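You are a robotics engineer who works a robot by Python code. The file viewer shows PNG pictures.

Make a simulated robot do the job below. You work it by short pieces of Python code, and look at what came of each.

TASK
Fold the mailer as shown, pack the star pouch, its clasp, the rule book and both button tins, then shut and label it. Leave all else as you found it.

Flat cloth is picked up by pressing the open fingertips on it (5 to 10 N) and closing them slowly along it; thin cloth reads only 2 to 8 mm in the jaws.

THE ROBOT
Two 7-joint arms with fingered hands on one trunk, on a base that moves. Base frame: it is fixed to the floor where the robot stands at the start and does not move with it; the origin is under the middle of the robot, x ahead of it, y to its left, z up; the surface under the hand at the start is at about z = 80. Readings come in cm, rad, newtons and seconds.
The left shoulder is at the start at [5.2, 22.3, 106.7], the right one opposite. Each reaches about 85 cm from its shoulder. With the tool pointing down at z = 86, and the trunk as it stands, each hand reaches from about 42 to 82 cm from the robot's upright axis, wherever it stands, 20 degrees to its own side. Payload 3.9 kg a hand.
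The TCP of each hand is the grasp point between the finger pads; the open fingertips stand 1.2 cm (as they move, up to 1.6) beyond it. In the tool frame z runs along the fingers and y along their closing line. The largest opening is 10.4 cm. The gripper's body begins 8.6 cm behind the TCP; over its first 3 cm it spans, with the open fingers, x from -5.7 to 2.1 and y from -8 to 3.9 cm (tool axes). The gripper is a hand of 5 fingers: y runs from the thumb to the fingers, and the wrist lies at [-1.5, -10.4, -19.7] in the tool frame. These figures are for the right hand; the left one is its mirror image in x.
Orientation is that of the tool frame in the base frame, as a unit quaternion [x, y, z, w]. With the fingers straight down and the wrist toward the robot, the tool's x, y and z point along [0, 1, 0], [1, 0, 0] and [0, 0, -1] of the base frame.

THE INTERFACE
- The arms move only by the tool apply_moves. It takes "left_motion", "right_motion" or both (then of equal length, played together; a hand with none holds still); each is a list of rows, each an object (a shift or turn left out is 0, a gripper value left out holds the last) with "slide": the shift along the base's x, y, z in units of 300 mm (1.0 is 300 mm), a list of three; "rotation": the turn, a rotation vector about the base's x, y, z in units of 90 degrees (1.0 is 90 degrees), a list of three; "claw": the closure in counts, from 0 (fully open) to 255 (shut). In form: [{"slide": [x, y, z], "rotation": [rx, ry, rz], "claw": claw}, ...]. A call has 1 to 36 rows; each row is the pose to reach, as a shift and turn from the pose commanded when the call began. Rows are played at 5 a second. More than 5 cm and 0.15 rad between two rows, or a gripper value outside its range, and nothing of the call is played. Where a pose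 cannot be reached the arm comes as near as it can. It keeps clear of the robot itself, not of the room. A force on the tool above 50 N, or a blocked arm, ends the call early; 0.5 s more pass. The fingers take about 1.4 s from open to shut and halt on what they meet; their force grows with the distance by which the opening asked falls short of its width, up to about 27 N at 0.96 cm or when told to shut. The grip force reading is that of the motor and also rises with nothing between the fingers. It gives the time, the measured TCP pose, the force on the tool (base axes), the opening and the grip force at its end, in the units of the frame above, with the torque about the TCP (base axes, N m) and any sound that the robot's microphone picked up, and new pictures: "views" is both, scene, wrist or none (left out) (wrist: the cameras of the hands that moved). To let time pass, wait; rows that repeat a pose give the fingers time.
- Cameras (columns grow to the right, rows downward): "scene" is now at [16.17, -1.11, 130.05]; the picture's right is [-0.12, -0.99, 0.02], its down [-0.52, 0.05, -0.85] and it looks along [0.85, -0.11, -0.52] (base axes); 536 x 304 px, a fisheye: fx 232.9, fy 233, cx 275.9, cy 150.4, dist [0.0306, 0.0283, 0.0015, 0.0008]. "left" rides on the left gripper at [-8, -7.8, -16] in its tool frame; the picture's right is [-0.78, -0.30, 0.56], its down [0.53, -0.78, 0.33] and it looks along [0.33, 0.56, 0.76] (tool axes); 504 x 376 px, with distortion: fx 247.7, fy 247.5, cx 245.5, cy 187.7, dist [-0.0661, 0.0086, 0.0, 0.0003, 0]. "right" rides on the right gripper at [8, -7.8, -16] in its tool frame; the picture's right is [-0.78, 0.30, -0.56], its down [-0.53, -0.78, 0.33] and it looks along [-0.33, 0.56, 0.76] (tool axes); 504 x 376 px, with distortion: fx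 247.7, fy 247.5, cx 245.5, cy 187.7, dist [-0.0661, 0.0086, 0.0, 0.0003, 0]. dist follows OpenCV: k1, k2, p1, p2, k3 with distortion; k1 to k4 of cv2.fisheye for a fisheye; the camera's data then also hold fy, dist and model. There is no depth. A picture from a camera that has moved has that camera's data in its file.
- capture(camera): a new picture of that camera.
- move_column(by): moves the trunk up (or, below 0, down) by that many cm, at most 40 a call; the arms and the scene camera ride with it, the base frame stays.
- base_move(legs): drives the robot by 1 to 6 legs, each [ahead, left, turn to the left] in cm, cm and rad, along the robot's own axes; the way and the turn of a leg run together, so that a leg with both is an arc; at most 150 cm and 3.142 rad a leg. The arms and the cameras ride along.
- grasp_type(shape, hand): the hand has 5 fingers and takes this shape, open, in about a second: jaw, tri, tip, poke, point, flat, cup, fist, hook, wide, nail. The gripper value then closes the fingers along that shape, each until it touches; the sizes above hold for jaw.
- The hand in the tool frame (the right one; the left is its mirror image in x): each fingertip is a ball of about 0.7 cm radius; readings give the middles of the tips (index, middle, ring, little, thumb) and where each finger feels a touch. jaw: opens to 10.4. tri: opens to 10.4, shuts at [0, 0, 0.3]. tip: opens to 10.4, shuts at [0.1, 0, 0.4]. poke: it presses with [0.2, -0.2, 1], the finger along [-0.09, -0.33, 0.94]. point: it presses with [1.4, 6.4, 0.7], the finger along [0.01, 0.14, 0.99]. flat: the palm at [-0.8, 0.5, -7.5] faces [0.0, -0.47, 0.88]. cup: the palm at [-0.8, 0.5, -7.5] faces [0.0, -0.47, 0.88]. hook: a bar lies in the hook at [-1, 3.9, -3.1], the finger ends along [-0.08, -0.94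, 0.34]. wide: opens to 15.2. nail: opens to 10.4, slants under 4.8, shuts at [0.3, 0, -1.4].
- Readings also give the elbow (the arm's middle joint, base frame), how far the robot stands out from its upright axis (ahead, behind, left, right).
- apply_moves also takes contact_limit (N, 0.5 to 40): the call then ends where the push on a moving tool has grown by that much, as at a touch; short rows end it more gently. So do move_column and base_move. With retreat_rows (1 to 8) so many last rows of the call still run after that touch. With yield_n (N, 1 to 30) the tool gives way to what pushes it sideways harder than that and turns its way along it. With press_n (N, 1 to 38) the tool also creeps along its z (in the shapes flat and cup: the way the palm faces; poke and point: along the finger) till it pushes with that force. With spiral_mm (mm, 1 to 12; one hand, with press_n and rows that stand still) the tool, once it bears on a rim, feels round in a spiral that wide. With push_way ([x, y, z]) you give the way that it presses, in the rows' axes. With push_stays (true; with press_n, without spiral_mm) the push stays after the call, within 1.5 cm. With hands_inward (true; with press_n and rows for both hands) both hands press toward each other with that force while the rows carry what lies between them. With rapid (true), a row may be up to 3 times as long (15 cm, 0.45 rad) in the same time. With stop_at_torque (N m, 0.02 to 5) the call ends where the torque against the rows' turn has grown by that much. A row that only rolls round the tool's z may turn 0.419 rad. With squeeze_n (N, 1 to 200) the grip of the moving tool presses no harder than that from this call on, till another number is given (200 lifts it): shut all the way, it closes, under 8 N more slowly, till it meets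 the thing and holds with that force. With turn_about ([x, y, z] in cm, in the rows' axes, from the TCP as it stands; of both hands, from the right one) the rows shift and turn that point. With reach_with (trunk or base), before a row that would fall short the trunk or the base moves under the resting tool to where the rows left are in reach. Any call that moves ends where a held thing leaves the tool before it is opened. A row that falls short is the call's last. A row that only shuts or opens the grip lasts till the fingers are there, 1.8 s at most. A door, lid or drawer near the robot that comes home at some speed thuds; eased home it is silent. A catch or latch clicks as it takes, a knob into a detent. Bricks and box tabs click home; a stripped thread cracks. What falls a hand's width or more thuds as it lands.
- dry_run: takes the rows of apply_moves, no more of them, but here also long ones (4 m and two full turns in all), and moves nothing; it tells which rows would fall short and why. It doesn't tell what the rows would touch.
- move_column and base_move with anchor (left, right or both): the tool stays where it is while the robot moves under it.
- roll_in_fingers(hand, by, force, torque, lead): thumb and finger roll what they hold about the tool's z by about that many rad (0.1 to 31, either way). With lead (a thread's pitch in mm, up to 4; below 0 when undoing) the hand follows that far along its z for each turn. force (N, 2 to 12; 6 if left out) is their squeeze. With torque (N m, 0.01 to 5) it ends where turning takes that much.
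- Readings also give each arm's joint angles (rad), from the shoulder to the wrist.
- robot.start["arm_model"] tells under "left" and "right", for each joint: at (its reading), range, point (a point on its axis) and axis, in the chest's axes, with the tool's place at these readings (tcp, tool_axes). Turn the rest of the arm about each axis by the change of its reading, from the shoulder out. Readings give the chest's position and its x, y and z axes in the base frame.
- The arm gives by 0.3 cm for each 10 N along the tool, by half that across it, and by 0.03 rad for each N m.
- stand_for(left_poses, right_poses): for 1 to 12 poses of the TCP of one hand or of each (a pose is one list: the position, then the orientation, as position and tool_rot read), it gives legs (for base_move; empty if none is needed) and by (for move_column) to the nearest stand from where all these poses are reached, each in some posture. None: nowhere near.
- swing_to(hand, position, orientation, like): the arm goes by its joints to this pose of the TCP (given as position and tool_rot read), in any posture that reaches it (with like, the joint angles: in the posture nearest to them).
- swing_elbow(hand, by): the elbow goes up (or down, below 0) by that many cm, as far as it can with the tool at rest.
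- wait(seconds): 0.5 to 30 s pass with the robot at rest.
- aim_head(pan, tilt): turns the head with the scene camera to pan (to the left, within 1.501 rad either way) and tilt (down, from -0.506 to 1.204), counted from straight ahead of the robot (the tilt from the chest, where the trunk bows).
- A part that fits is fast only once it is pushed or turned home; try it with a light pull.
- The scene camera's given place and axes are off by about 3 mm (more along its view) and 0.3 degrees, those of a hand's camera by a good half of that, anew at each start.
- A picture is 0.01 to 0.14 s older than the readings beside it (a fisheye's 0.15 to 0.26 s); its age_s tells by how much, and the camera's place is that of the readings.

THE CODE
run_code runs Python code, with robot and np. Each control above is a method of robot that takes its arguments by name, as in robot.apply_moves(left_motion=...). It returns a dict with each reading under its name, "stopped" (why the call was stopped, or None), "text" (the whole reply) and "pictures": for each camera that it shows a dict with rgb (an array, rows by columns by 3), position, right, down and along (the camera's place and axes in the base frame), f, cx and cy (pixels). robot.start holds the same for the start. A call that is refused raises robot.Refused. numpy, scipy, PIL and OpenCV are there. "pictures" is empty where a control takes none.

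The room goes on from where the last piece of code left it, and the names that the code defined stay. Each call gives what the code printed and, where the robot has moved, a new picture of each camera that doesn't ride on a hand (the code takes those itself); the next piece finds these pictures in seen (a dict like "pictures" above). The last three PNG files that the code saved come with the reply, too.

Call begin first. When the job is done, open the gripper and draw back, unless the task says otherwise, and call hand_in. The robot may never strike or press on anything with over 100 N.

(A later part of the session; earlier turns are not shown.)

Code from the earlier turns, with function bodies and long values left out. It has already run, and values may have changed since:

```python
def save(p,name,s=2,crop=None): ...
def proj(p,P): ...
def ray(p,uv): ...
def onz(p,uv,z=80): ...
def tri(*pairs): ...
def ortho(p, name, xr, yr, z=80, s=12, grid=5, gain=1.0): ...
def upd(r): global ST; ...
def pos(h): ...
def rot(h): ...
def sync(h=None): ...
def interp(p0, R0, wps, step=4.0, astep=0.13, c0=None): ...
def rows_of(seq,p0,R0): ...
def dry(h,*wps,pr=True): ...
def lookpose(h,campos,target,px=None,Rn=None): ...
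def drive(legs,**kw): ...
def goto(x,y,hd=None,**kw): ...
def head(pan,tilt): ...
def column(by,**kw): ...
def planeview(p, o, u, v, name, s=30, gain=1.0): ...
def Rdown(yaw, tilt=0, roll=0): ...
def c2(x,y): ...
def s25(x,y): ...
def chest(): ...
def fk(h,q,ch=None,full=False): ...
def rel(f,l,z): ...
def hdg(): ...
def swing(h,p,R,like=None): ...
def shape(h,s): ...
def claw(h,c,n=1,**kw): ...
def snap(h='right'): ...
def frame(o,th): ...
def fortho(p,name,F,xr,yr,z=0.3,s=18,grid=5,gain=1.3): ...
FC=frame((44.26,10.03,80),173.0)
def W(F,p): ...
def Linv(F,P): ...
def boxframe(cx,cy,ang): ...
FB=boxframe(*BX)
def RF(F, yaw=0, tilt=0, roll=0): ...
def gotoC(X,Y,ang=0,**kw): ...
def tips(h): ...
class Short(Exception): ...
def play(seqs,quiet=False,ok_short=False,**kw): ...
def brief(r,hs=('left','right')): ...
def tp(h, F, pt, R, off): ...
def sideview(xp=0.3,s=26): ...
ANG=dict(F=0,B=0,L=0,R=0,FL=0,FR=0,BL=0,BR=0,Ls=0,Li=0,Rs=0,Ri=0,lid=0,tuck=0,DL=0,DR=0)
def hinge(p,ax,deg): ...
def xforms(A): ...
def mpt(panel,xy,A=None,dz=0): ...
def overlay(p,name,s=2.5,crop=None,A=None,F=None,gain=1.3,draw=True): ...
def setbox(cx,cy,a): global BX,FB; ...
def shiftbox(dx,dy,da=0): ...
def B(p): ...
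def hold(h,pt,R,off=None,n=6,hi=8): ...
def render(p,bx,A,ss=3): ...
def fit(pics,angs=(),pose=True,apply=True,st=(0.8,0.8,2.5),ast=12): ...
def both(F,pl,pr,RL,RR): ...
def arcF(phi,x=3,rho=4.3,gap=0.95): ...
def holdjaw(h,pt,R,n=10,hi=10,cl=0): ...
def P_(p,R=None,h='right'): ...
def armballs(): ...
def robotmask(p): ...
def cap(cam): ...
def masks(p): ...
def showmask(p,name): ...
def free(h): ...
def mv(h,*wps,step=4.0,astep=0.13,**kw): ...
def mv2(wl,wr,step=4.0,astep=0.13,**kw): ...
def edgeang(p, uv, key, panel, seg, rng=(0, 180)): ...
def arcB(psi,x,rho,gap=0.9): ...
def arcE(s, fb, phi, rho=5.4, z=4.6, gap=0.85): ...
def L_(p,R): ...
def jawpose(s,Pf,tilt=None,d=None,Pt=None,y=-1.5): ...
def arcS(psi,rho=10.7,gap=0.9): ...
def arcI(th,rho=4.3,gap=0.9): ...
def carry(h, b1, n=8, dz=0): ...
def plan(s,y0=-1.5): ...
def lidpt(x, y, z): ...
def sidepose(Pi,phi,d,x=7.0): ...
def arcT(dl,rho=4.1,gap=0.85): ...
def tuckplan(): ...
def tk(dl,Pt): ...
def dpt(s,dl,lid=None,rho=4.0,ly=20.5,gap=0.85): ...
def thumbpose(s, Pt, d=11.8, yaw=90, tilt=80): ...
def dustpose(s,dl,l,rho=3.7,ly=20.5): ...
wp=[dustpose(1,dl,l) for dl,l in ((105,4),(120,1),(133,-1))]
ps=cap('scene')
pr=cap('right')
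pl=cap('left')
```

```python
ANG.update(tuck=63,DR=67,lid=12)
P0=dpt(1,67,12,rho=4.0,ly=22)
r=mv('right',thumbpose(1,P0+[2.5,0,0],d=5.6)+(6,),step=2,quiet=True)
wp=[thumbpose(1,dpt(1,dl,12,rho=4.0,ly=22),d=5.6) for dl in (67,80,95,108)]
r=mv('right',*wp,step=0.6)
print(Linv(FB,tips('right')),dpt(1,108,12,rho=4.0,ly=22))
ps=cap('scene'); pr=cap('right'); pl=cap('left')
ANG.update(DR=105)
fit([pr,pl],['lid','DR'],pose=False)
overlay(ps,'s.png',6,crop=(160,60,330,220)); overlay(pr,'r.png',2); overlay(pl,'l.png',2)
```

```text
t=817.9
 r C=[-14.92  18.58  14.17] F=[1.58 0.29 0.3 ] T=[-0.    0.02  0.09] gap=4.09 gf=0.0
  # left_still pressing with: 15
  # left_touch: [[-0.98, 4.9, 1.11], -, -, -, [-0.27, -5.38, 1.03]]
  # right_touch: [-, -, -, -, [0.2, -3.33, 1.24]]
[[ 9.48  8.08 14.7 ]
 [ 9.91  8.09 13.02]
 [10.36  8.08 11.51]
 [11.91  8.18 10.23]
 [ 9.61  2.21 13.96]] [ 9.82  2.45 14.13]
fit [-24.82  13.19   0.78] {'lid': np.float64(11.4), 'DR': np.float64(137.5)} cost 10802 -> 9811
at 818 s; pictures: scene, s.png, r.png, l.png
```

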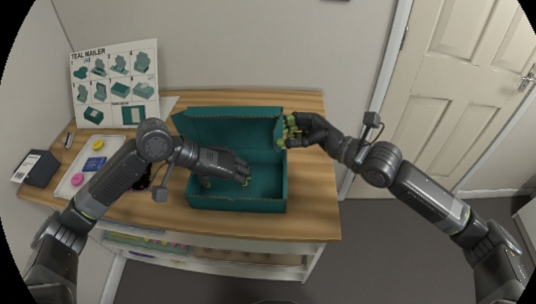

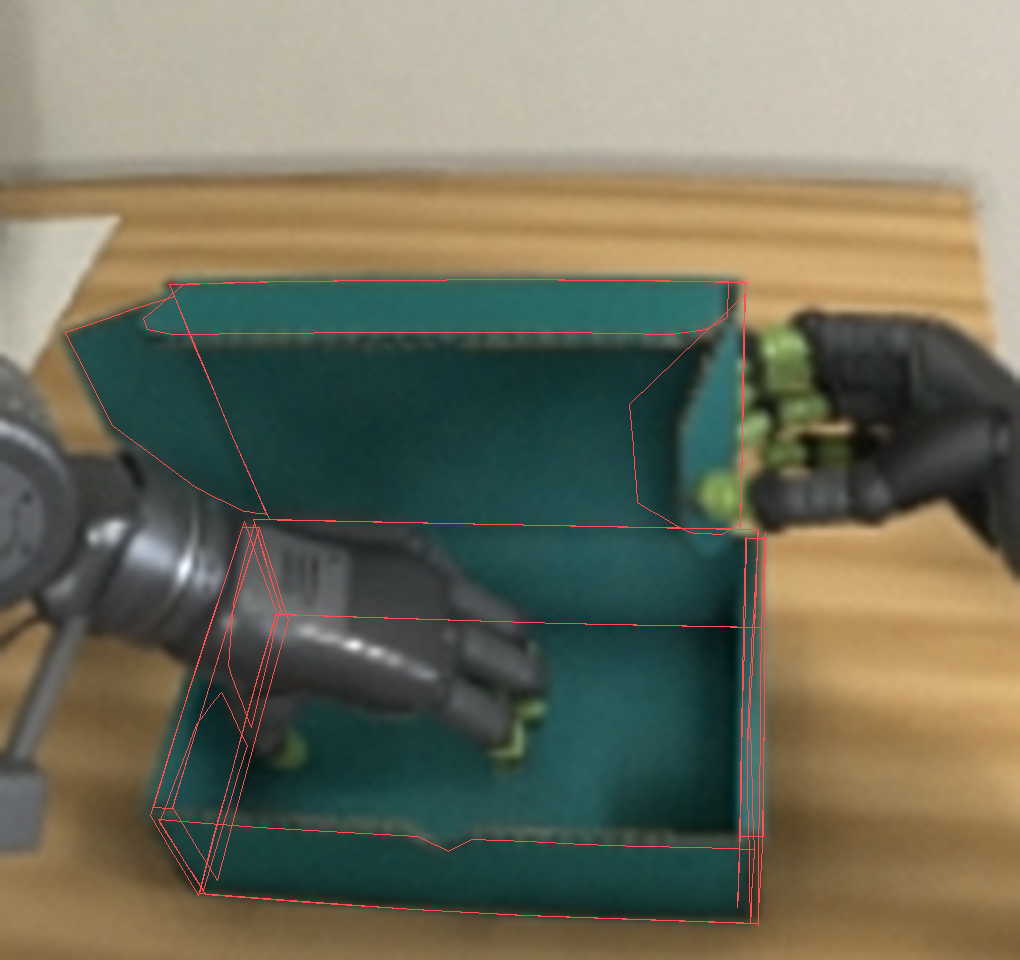

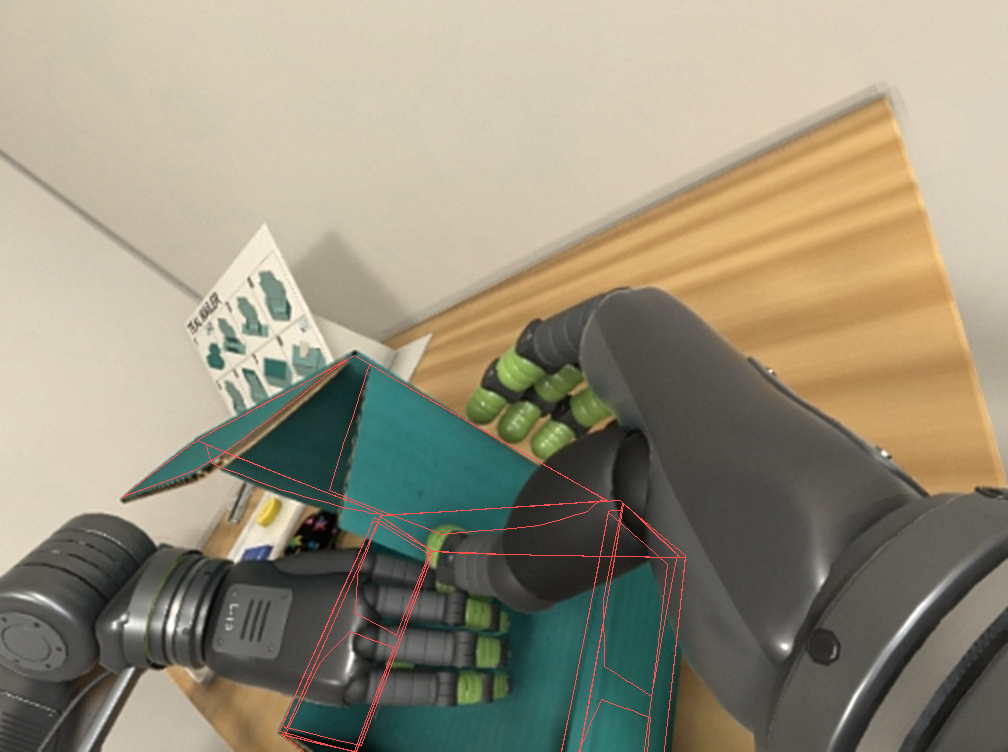

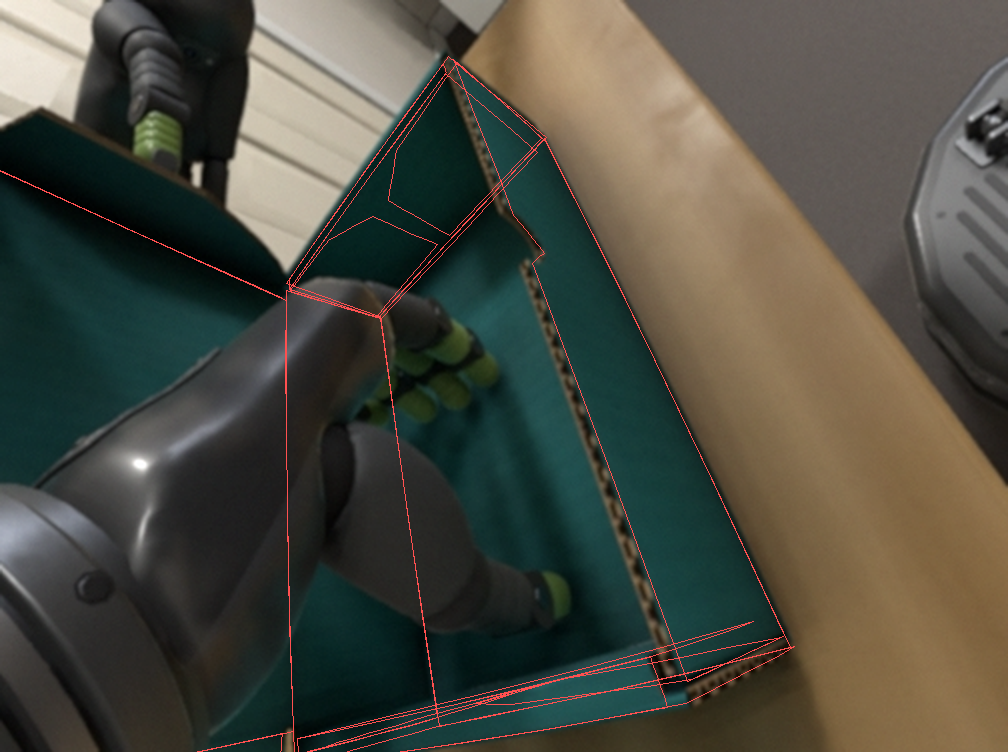

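```python
print(edgeang(ps,(160+682/6,60+430/6),'DR','DR',((15.4,20),(15.4,25.6))))
ANG.update(DR=112,lid=11.5)
wp=[thumbpose(1,dpt(1,dl,l,rho=3.8,ly=22),d=d)+(4,) for dl,l,d in ((118,11,5.2),(128,10,4.9))]
r=mv('right',*wp,step=0.4)
print(Linv(FB,tips('right')),dpt(1,128,10,rho=3.8,ly=22))
ps1=cap('scene'); ANG.update(DR=130,lid=10); overlay(ps1,'s1.png',6,crop=(160,60,330,220))
wp=[thumbpose(1,dpt(1,dl,l,rho=3.9,ly=22),d=5.3) for dl,l in ((110,11),(90,11),(75,11))]
r=mv('right',*wp,thumbpose(1,(18,3,14),d=5.3),step=0.8)
ps=cap('scene'); pr=cap('right'); pl=cap('left')
ANG.update(DR=95)
fit([pr,pl],['lid'],pose=False)
overlay(ps,'s.png',6,crop=(160,60,330,220)); overlay(pl,'l.png',2)
```

```text
(np.float64(0.41036918819990686), np.float64(112.0))
t=819.8
 r C=[-16.    19.    14.31] F=[ 2.57 -0.39 -0.9 ] T=[0.02 0.01 0.03] gap=3.3 gf=0.0
  # left_still pressing with: 15
  # left_touch: [[-0.87, 5.0, 1.13], -, -, -, [-0.27, -5.4, 1.07]]
  # right_touch: [-, -, -, -, [-0.01, -2.02, 0.78]]
[[ 8.39  8.05 14.79]
 [ 8.72  8.12 13.17]
 [ 9.37  8.17 11.64]
 [10.83  8.47 10.4 ]
 [ 8.62  3.18 14.24]] [ 8.58  3.27 14.37]
t=823.1
 r C=[-6.66 19.17 14.  ] F=[0.2  0.02 0.6 ] T=[-0.02  0.01  0.  ] gap=3.68 gf=0.2
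  # left_still pressing with: 15
  # left_touch: [[-0.9, 5.0, 1.1], -, -, -, [-0.21, -5.44, 1.0]]
fit [-24.82  13.19   0.78] {'lid': np.float64(9.2)} cost 9401 -> 9370
at 823 s; pictures: scene, s1.png, s.png, l.png
```

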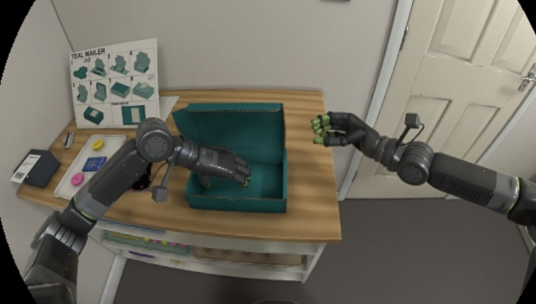

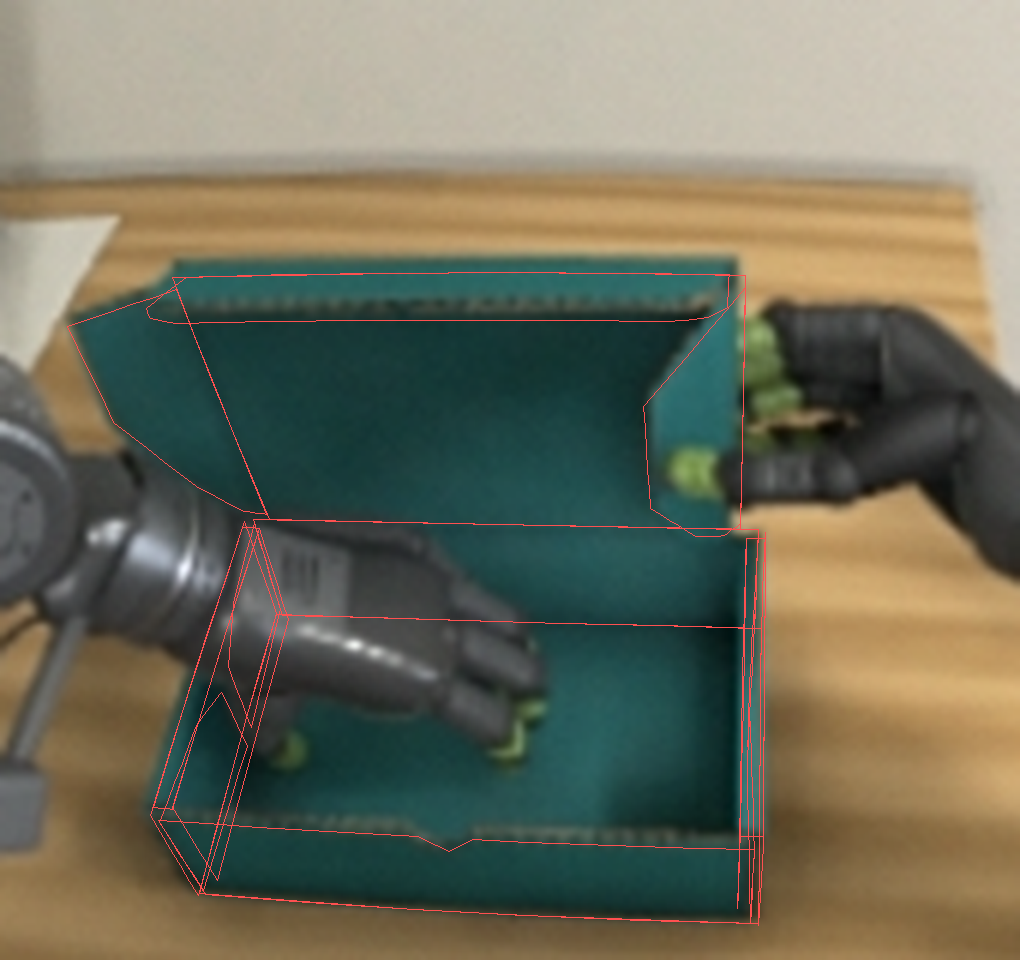

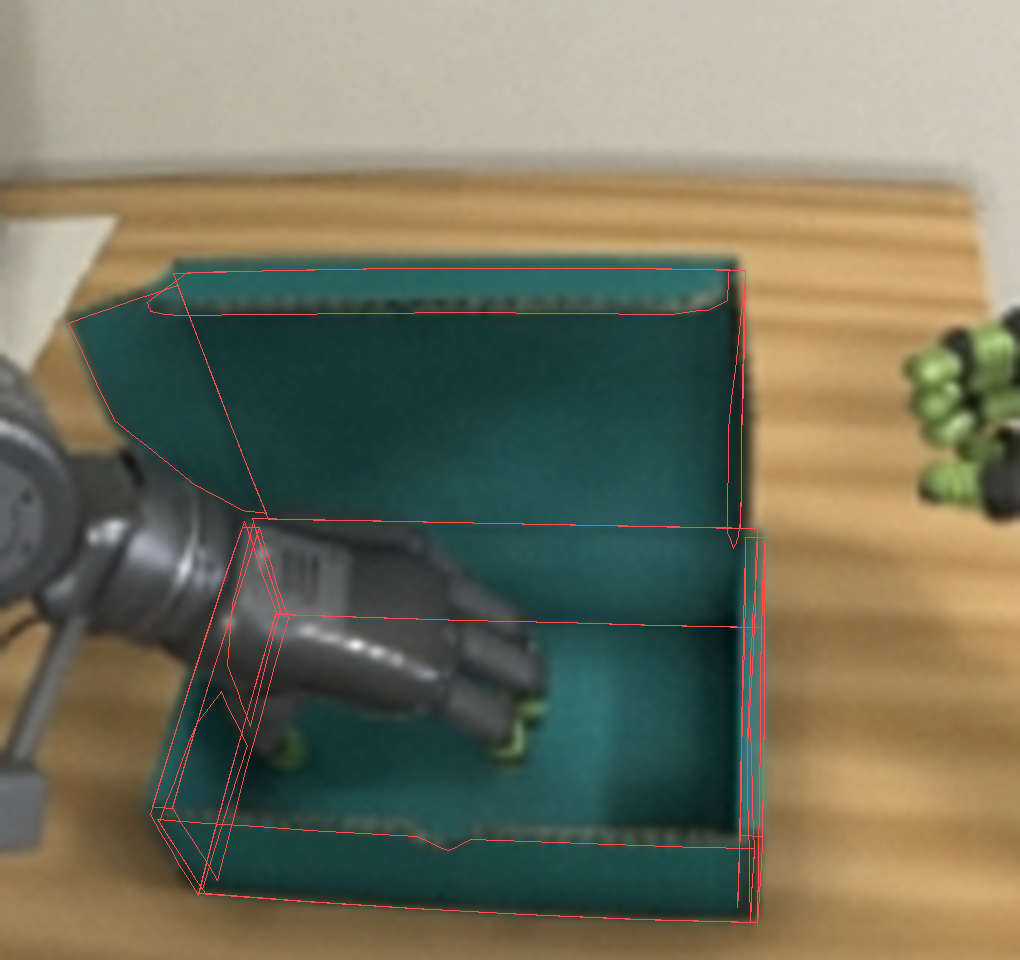

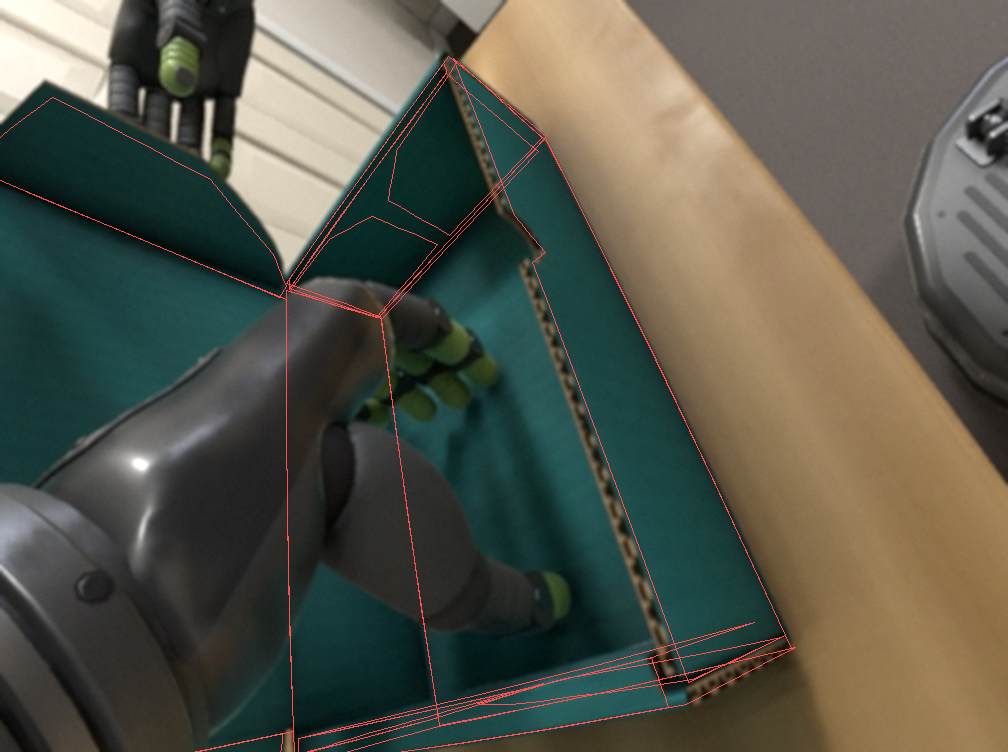

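```python
ANG.update(DR=85,lid=9)
wp=[thumbpose(1,dpt(1,dl,l,rho=3.9,ly=22),d=5.4) for dl,l in ((70,9),(85,9),(100,9),(115,9))]
r=mv('right',thumbpose(1,(14.5,3.1,14.3),d=5.4),step=2,quiet=True)
r=mv('right',*wp,step=0.6,quiet=True)
wp=[thumbpose(1,dpt(1,dl,l,rho=3.9,ly=22),d=d)+(4,) for dl,l,d in ((128,8,4.9),(138,6,4.4),(145,5,4.0))]
r=mv('right',*wp,step=0.4)
print(Linv(FB,tips('right')),dpt(1,145,5,rho=3.9,ly=22))
ps1=cap('scene'); ANG.update(DR=143,lid=5); overlay(ps1,'s1.png',6,crop=(160,60,330,220))
wp=[thumbpose(1,dpt(1,dl,l,rho=3.9,ly=22),d=5.3)+(3,) for dl,l in ((125,6),(105,7),(80,7))]
r=mv('right',*wp,thumbpose(1,(18,3,14),d=5.3),step=0.8)
ps=cap('scene'); pr=cap('right'); pl=cap('left')
ANG.update(DR=97)
fit([pr,pl],['lid'],pose=False)
overlay(ps,'s.png',6,crop=(160,60,330,220)); overlay(pl,'l.png',2)
```

```text
t=829.4
 r C=[-16.98  19.77  14.77] F=[ 6.46  0.69 -0.9 ] T=[ 0.03 -0.01  0.07] gap=2.52 gf=2.4
  # left_still pressing with: 15
  # left_touch: [[-0.88, 4.83, 1.11], -, -, -, [-0.19, -5.55, 0.93]]
  # right_touch: [[0.59, 1.25, 0.32], -, -, [-4.18, 1.47, -1.2], [0.03, -1.24, 0.59]]
[[ 7.43  8.26 15.3 ]
 [ 7.69  8.5  13.61]
 [ 8.45  8.48 11.96]
 [ 9.77  8.34 10.76]
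 [ 7.67  4.62 14.67]] [ 7.54  4.57 14.75]
t=833.3
 r C=[-6.64 18.99 14.05] F=[ 0.31 -0.06 -0.8 ] T=[-0.01  0.01 -0.02] gap=3.77 gf=0.0
  # left_still pressing with: 15
  # left_touch: [[-0.79, 4.89, 1.04], -, -, -, [-0.2, -5.52, 1.09]]
fit [-24.82  13.19   0.78] {'lid': np.float64(6.3)} cost 11743 -> 11487
at 833 s; pictures: scene, s1.png, s.png, l.png
```

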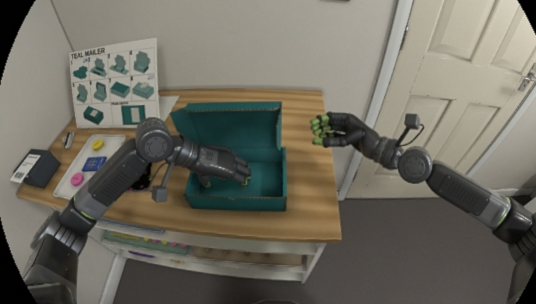

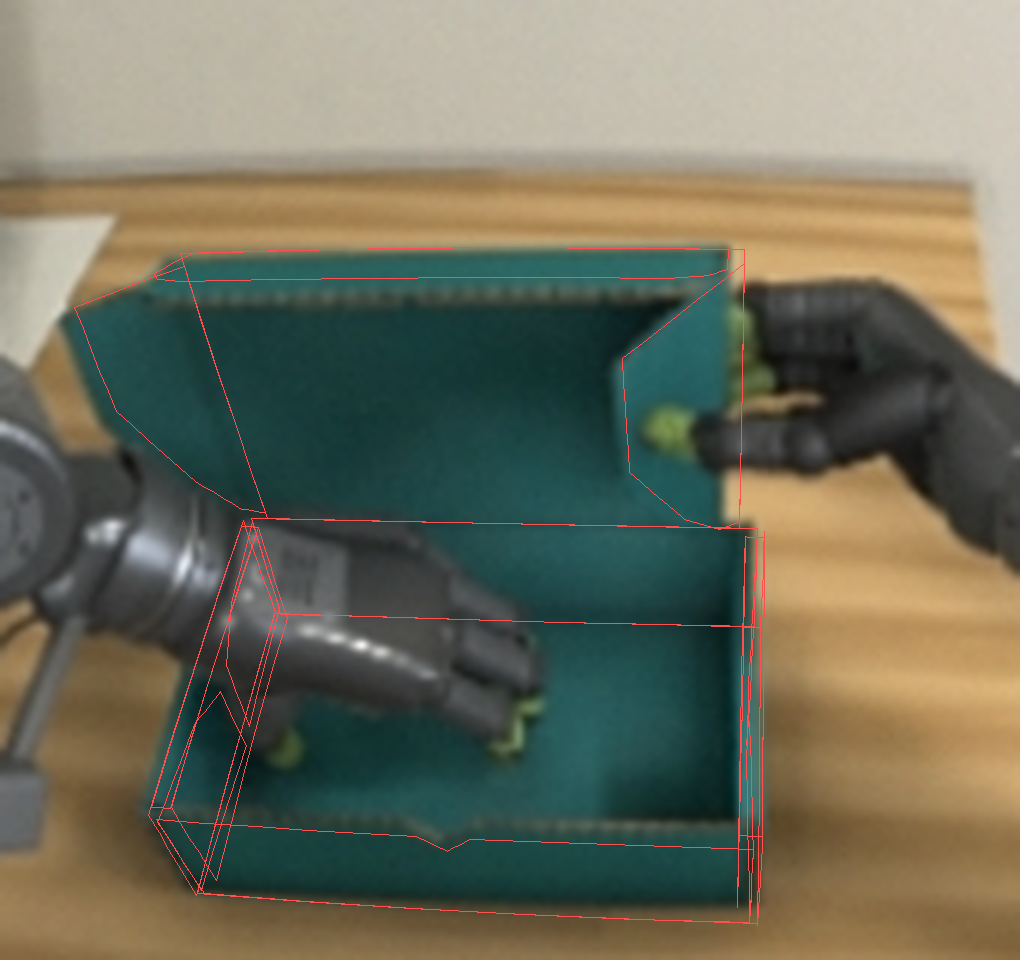

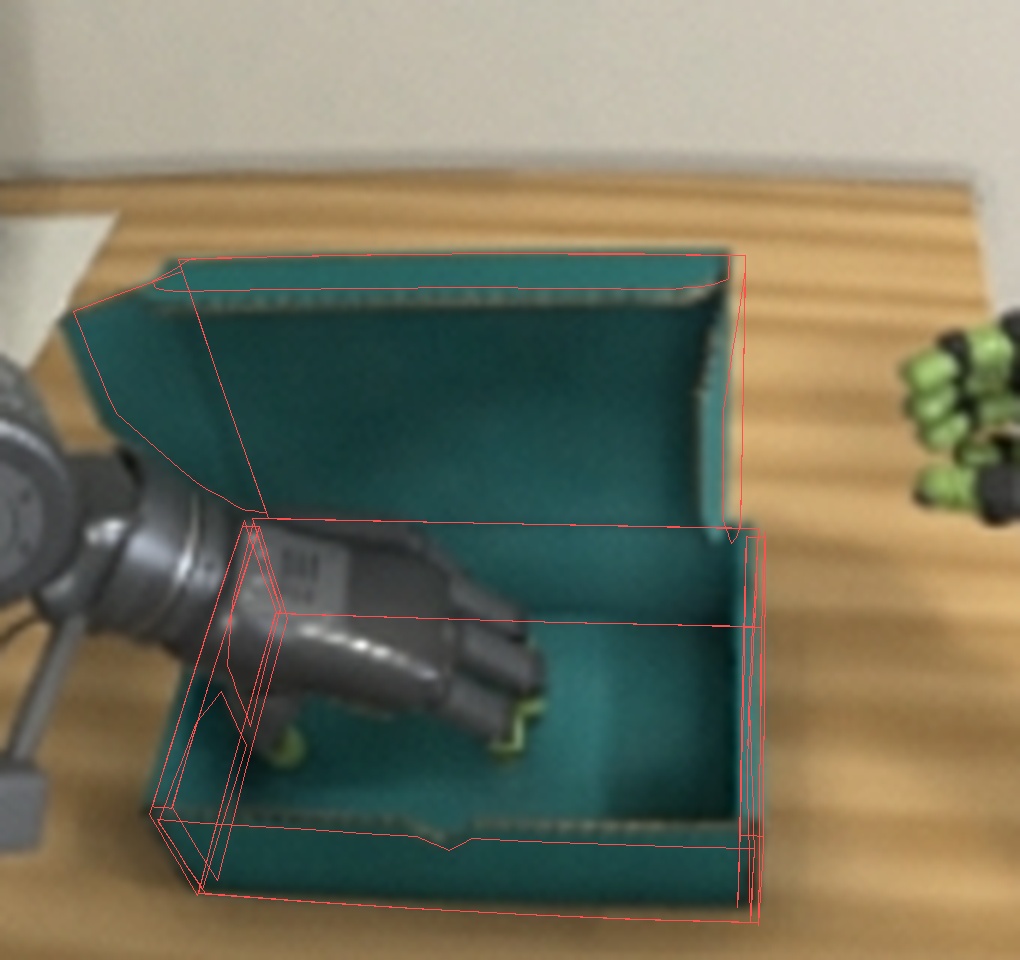

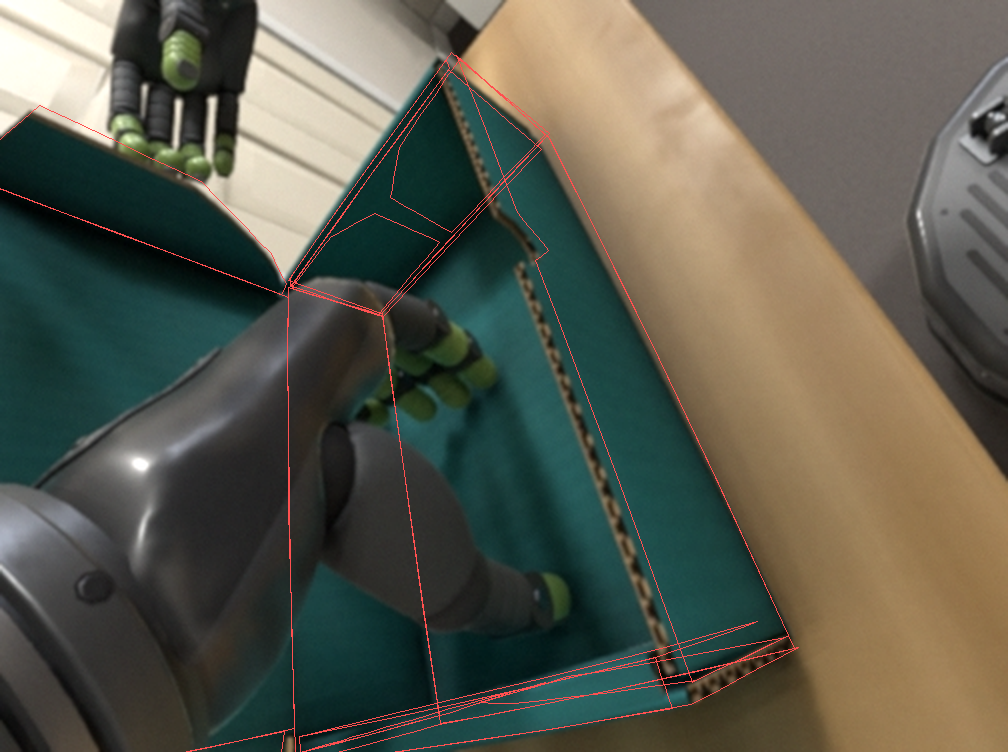

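```python
ANG.update(DR=100,tuck=66)
fit([ps,pr,pl],['lid'],pose=True,st=(0.4,0.4,1.5),ast=4)
def handpts(h,p,R):
    s=1 if h=='right' else -1
    P=np.array([[0.6,5.9,0.3],[-2.8,6,0],[-4.3,5.7,-1.9],[0,-6,0.2],[-5.8,6,-4],[2.4,6,-4],[-5.7,3.9,-8.6],[2.1,3.9,-8.6],[-5.7,-8,-11.6],[2.1,-8,-11.6],[-1.5,-10.4,-19.7],[8,-7.8,-16]])*[s,1,1]
    return Linv(FB,p+R.apply(P))
print(handpts('left',pos('left'),rot('left')))
print(mpt('tuck',(0,33.3)),mpt('tuck',(0,28)),mpt('DR',(15.4,20)),mpt('DR',(15.4,25.6)))
RH=RF(FB,90,1.5,-12)
print(handpts('right',W(FB,(4,-2.5,1.3)),RH))
```

```text
fit [-24.99  13.52   2.34] {'lid': np.float64(8.7)} cost 12954 -> 10861
[[  2.86  -0.81   1.16]
 [  2.71   2.44   2.2 ]
 [  2.29   3.47   4.37]
 [ -9.05  -1.06   1.12]
 [  2.47   4.49   6.75]
 [  3.06  -3.49   4.97]
 [  0.35   3.24  11.17]
 [  0.91  -4.36   9.47]
 [-11.54   1.76  13.83]
 [-10.98  -5.83  12.13]
 [-13.69  -4.27  20.76]
 [-10.39 -12.52  15.14]]
[ 0.    1.37 22.47] [ 0.    6.39 20.78] [ 9.36  2.09 12.34] [ 9.36  1.57 17.91]
[[ -1.91  -3.06   1.03]
 [ -2.     0.21   2.04]
 [ -1.65   1.28   4.2 ]
 [  9.99  -2.43   0.95]
 [ -1.89   2.31   6.57]
 [ -1.89  -5.71   4.87]
 [  0.33   1.27  10.99]
 [  0.33  -6.36   9.37]
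 [ 12.3    0.71  13.62]
 [ 12.3   -6.92  12.  ]
 [ 14.91  -5.07  20.61]
 [ 12.22 -13.61  15.08]]
at 833 s; pictures: none, as the robot has not moved
```

```python
sync('left')
p0=Linv(FB,pos('left')); print(p0)
r=mv('left',(W(FB,p0+[0,0,1.5]),None,110),(W(FB,(p0[0],-3.6,6)),None),(W(FB,(p0[0]-1,-4.5,10)),None),(W(FB,(-18,-7,14)),None),step=1.5)
RH=RF(FB,90,0,-12)
r=mv('right',(W(FB,(22,-2,16)),None),(W(FB,(18,-4.2,12)),RH,150),(W(FB,(10.9,-4.2,10)),RH),quiet=True)
ps=cap('scene'); pr=cap('right'); pl=cap('left')
fit([ps,pr,pl],['lid'],pose=True,st=(0.4,0.4,1.5),ast=4)
print(Linv(FB,tips('right')))
overlay(ps,'s.png',6,crop=(160,60,330,220)); overlay(pr,'r.png',2); overlay(pl,'l.png',2)
```

```text
[-3.07 -0.69  1.45]
t=834.3 STOP stopped in row 3 (left hand): the held thing left the tool; the comman
 l C=[-27.95  12.14   2.56] F=[ 0.41 -0.86 -0.8 ] T=[-0.02 -0.    0.01] gap=5.61 gf=0.1
Traceback (most recent call last):
  File "code121", line 3, in <module>
    r=mv('left',(W(FB,p0+[0,0,1.5]),None,110),(W(FB,(p0[0],-3.6,6)),None),(W(FB,(p0[0]-1,-4.5,10)),None),(W(FB,(-18,-7,14)),None),step=1.5)
  File "code61", line 6, in mv
    return play({h:interp(*CMD[h],wps,step,astep)},**kw)
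  File "code41", line 19, in play
    brief(r,tuple(seqs)); raise Short()
                          ^^^^^^^^^^^^^
Short
at 834 s; pictures: scene
```

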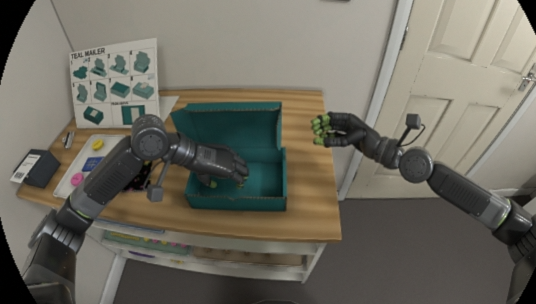

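```python
sync('left')
r=mv('left',(W(FB,(p0[0],-3.6,6)),None),(W(FB,(p0[0]-1,-4.5,10)),None),(W(FB,(-18,-7,14)),None),step=1.5)
RH=RF(FB,90,0,-12)
r=mv('right',(W(FB,(22,-2,16)),None),(W(FB,(18,-4.2,12)),RH,150),(W(FB,(10.9,-4.2,10)),RH),quiet=True)
ps=cap('scene'); pr=cap('right'); pl=cap('left')
fit([ps,pr,pl],['lid'],pose=True,st=(0.4,0.4,1.5),ast=4)
print(Linv(FB,tips('right')))
overlay(ps,'s.png',6,crop=(160,60,330,220)); overlay(pr,'r.png',2); overlay(pl,'l.png',2)
```

```text
t=838.6
 l C=[-42.71   5.7   14.05] F=[-0.11  0.09  0.2 ] T=[ 0.   -0.02  0.  ] gap=5.83 gf=0.0
fit [-24.58  13.63   2.54] {'lid': np.float64(10.3)} cost 7040 -> 6449
[[ 7.59 -4.95  9.24]
 [ 7.46 -3.19  9.55]
 [ 7.49 -1.68 10.37]
 [ 7.28 -0.56 11.84]
 [13.31 -4.32  9.5 ]]
at 844 s; pictures: scene, s.png, r.png, l.png
```

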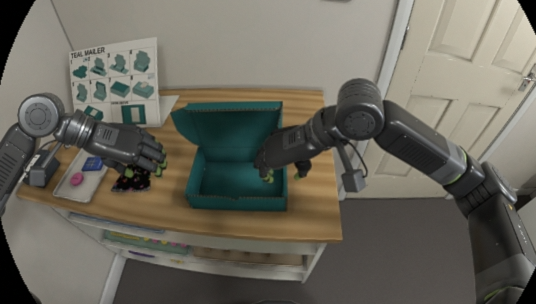

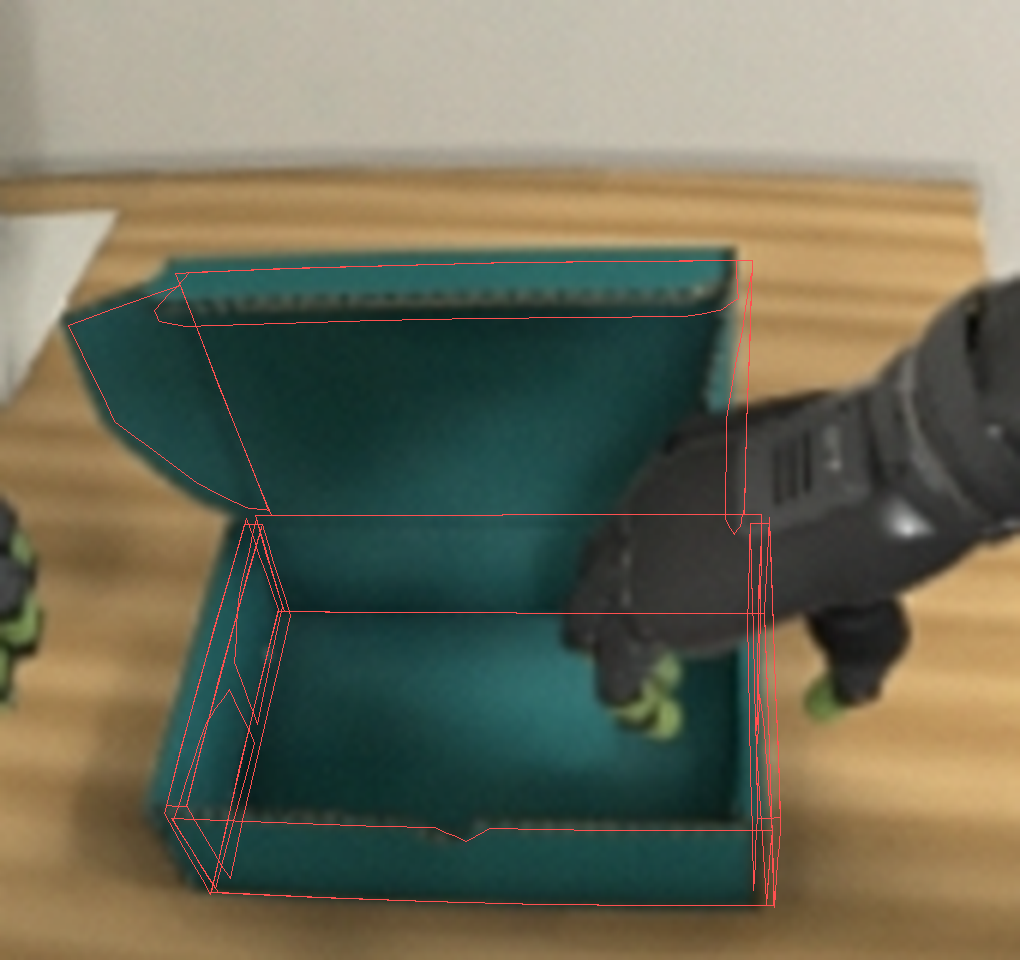

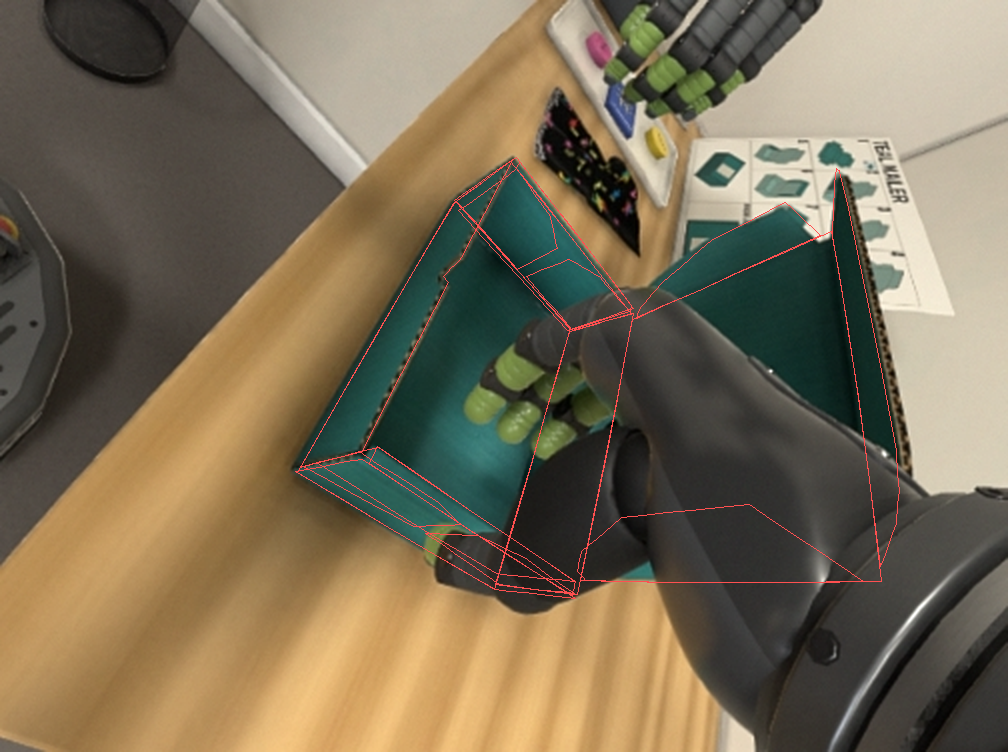

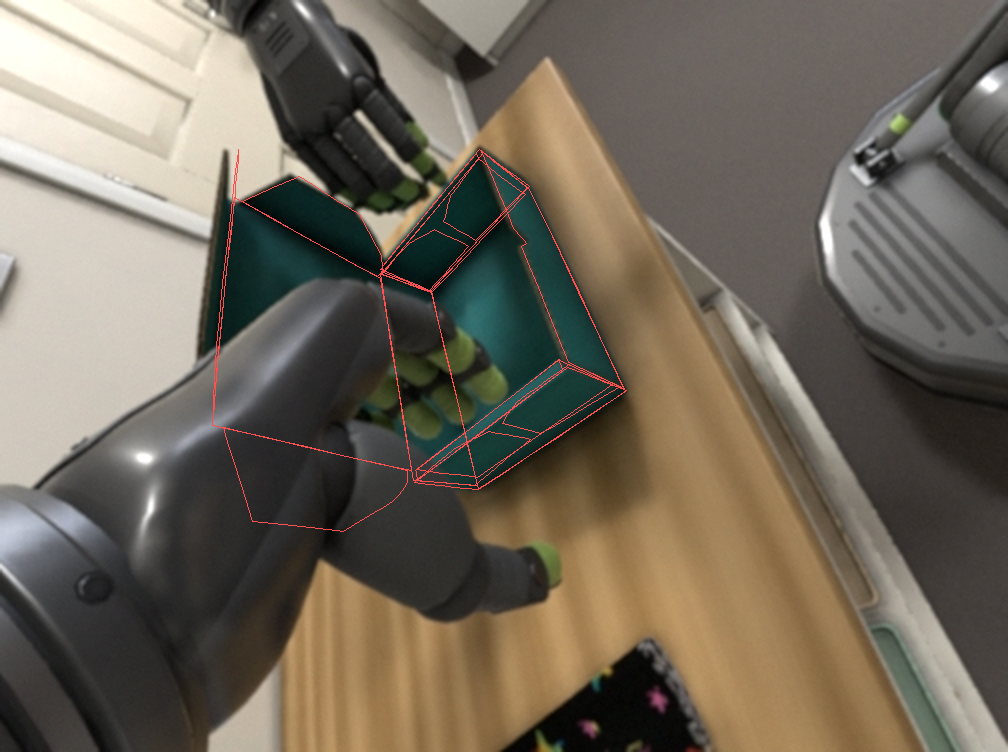

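```python
RH=RF(FB,90,0,-12)
r=mv('right',(W(FB,(10.85,-4.2,8)),RH),(W(FB,(10.85,-4.2,4.4)),RH),step=1,contact_limit=5)
r=mv('right',(None,None,255,8),squeeze_n=16)
print(Linv(FB,tips('right')))
ANG['lid']=9.5
P0=dpt(-1,0,9.5,rho=3.9,ly=21)
print(P0)
w0=thumbpose(-1,(-22,P0[1]+1.5,15),d=5.6); w1=thumbpose(-1,P0+[0,1.5,0],d=5.6)
wl=[thumbpose(-1,dpt(-1,dl,l,rho=3.9,ly=21),d=5.6) for dl,l in ((0,9.5),(15,15),(30,20),(45,21),(60,20),(75,18),(90,15),(105,13))]
dry('left',w0,w1,*wl)
print(Linv(FC,W(FB,handpts('left',w0[0],w0[1]))))
```

```text
t=846.6
 r C=[-13.44  10.07   4.58] F=[-0.71 -0.79  0.4 ] T=[0.01 0.03 0.01] gap=4.11 gf=0.0
t=849.5
 r C=[-13.42  10.01   4.73] F=[-0.37  1.37  1.2 ] T=[0.01 0.02 0.02] gap=0.02 gf=16.3
  # left_mean force: [-0.01, -0.11, -0.02]
  # right_mean force: [0.21, -0.21, 0.64]
  # right_touch: [[0.76, 0.22, 0.49], [-1.04, 0.17, 0.31], [-2.75, 0.07, 0.11], [-4.15, 0.14, -0.93], [-0.01, -0.72, 0.43]]
[[10.46 -4.76  4.11]
 [10.3  -2.99  4.68]
 [10.3  -1.36  5.26]
 [10.61 -0.12  6.76]
 [12.17 -4.14  4.28]]
[-14.15   7.79  13.89]
left 14 rows: every row is in reach
left fingertips at the last pose, as now bent (base frame): [[76.1, -16.1, 93.6], [76.4, -16.2, 91.9], [76.9, -16.3, 90.4], [78.4, -16.7, 89.1], [76.8, -8.8, 93.0]]
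[[-47.2   30.63  15.58]
 [-48.09  30.69  12.29]
 [-50.21  30.29  11.14]
 [-46.87  18.73  15.01]
 [-52.54  30.49  10.03]
 [-51.12  30.55  18.1 ]
 [-56.96  28.19  10.92]
 [-55.61  28.25  18.6 ]
 [-59.38  16.17  11.44]
 [-58.03  16.23  19.13]
 [-66.52  13.45  16.99]
 [-61.34  16.28  25.7 ]]
at 850 s; pictures: scene
```

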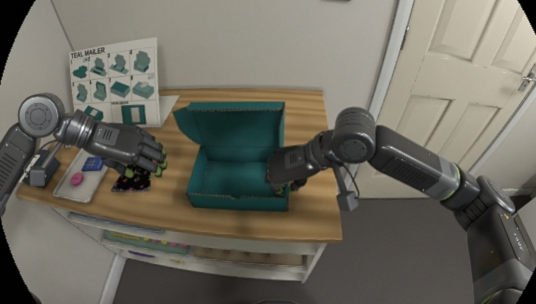

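```python
w0=thumbpose(-1,(-21,P0[1]+1.5,15),d=5.6)
r=mv('left',(W(FB,(-24,-3,16)),None),w0,quiet=True)
ps=cap('scene'); pr=cap('right'); pl=cap('left')
fit([ps,pr,pl],['lid','DL'],pose=True,st=(0.4,0.4,1.5),ast=4)
print(Linv(FB,tips('right')))
overlay(ps,'s.png',6,crop=(160,60,330,220)); overlay(pr,'r.png',2); overlay(pl,'l.png',2)
```

```text
fit [-23.73  14.75  -4.03] {'lid': np.float64(8.1), 'DL': np.float64(2.6)} cost 18466 -> 6749
[[ 9.98 -4.66  4.  ]
 [ 9.68 -3.05  4.52]
 [ 9.79 -1.41  5.25]
 [ 9.83 -0.2   6.91]
 [11.69 -3.92  4.38]]
at 854 s; pictures: scene, s.png, r.png, l.png
```

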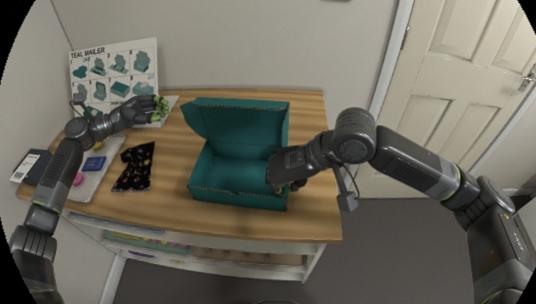

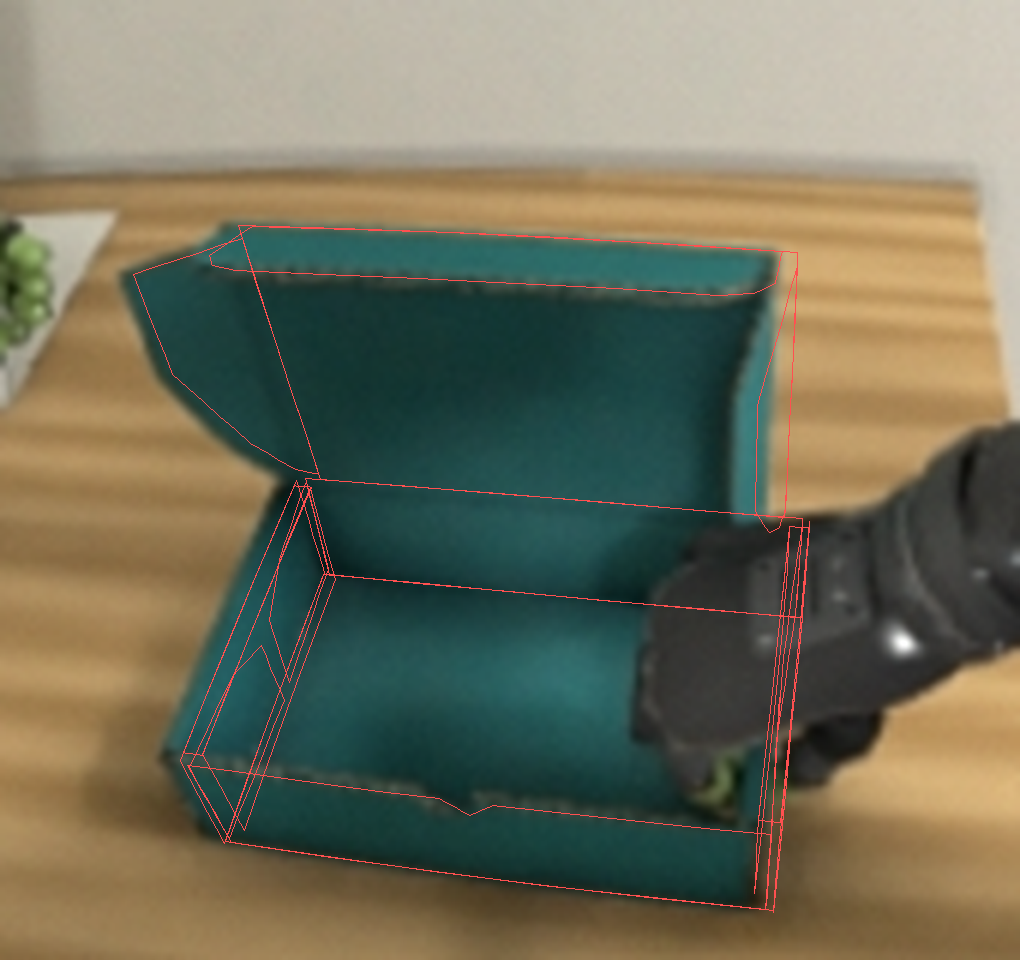

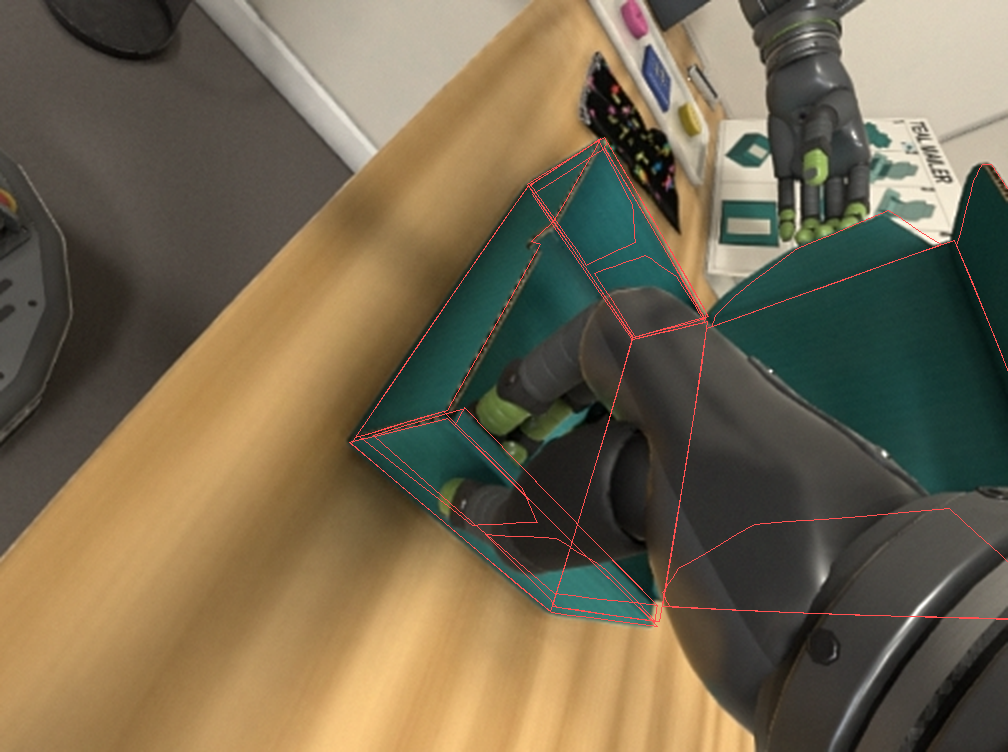

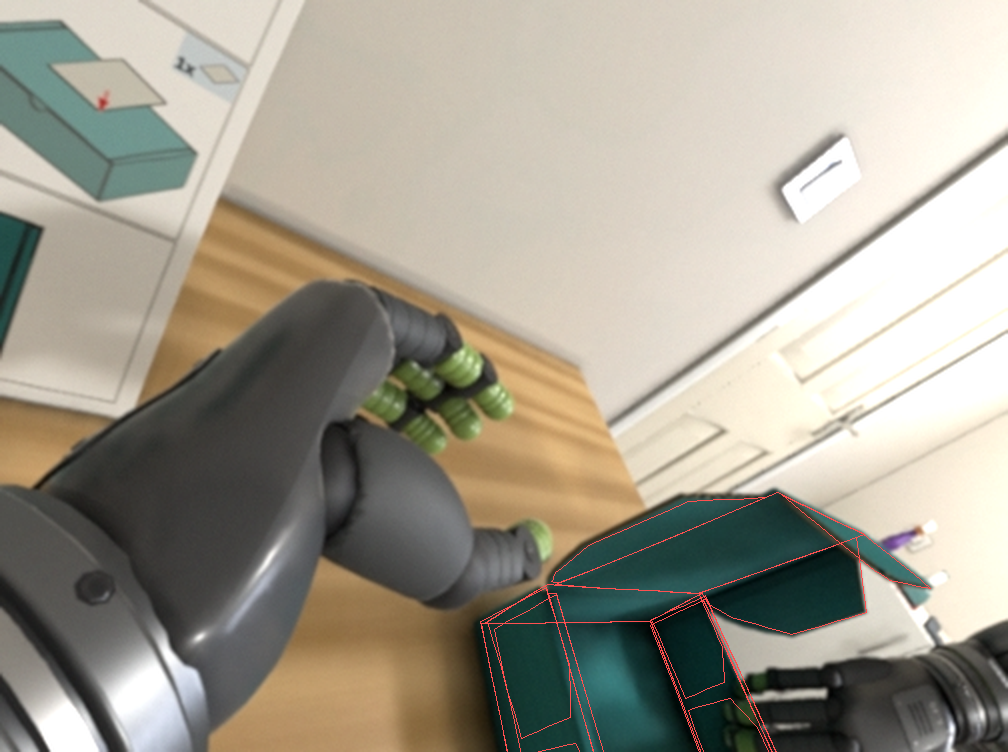

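```python
r=mv('right',(None,None,130,6),squeeze_n=200,quiet=True)
r=mv('right',(pos('right')+[0,0,5],None),step=1.5,quiet=True)
ps=cap('scene'); pr=cap('right'); pl=cap('left')
fit([ps,pr,pl],['lid'],pose=True,st=(0.4,0.4,1.5),ast=4)
RH=RF(FB,90,1.5,-12)
r=mv('right',(W(FB,(6,-4,9.6)),RH),(W(FB,(2,-3.5,9)),RH,50),(W(FB,(1,-2.6,5)),RH),step=2,quiet=True)
holdjaw('right',(1,-2.6),RH,n=18,hi=4,cl=50)
ps=cap('scene'); pr=cap('right'); pl=cap('left')
fit([ps,pr,pl],['lid','DL'],pose=True,st=(0.4,0.4,1.5),ast=4)
print(Linv(FB,tips('right')))
overlay(ps,'s.png',6,crop=(160,60,330,220)); overlay(pl,'l.png',2)
```

```text
fit [-23.83  14.87  -4.07] {'lid': np.float64(9.3)} cost 6397 -> 6145
t=865.0
 r C=[-23.13  12.16   1.41] F=[ 1.23 -0.96 16.8 ] T=[-0.08 -0.52  0.11] gap=8.19 gf=0.1
  # left_mean force: [-0.07, 0.15, -0.06]
  # right_mean force: [0.24, 1.41, 15.19]
  # right_still pressing with: 18
  # right_touch: [[0.96, 5.48, 1.03], -, -, -, [0.23, -5.76, 1.02]]
fit [-23.95  14.59  -4.48] {'lid': np.float64(6.8), 'DL': np.float64(5.4)} cost 10837 -> 9481
[[-4.03 -2.9   0.94]
 [-3.96 -1.28  1.38]
 [-3.88  0.35  2.02]
 [-3.94  1.43  3.94]
 [ 6.04 -2.1   1.12]]
at 865 s; pictures: scene, s.png, l.png
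```

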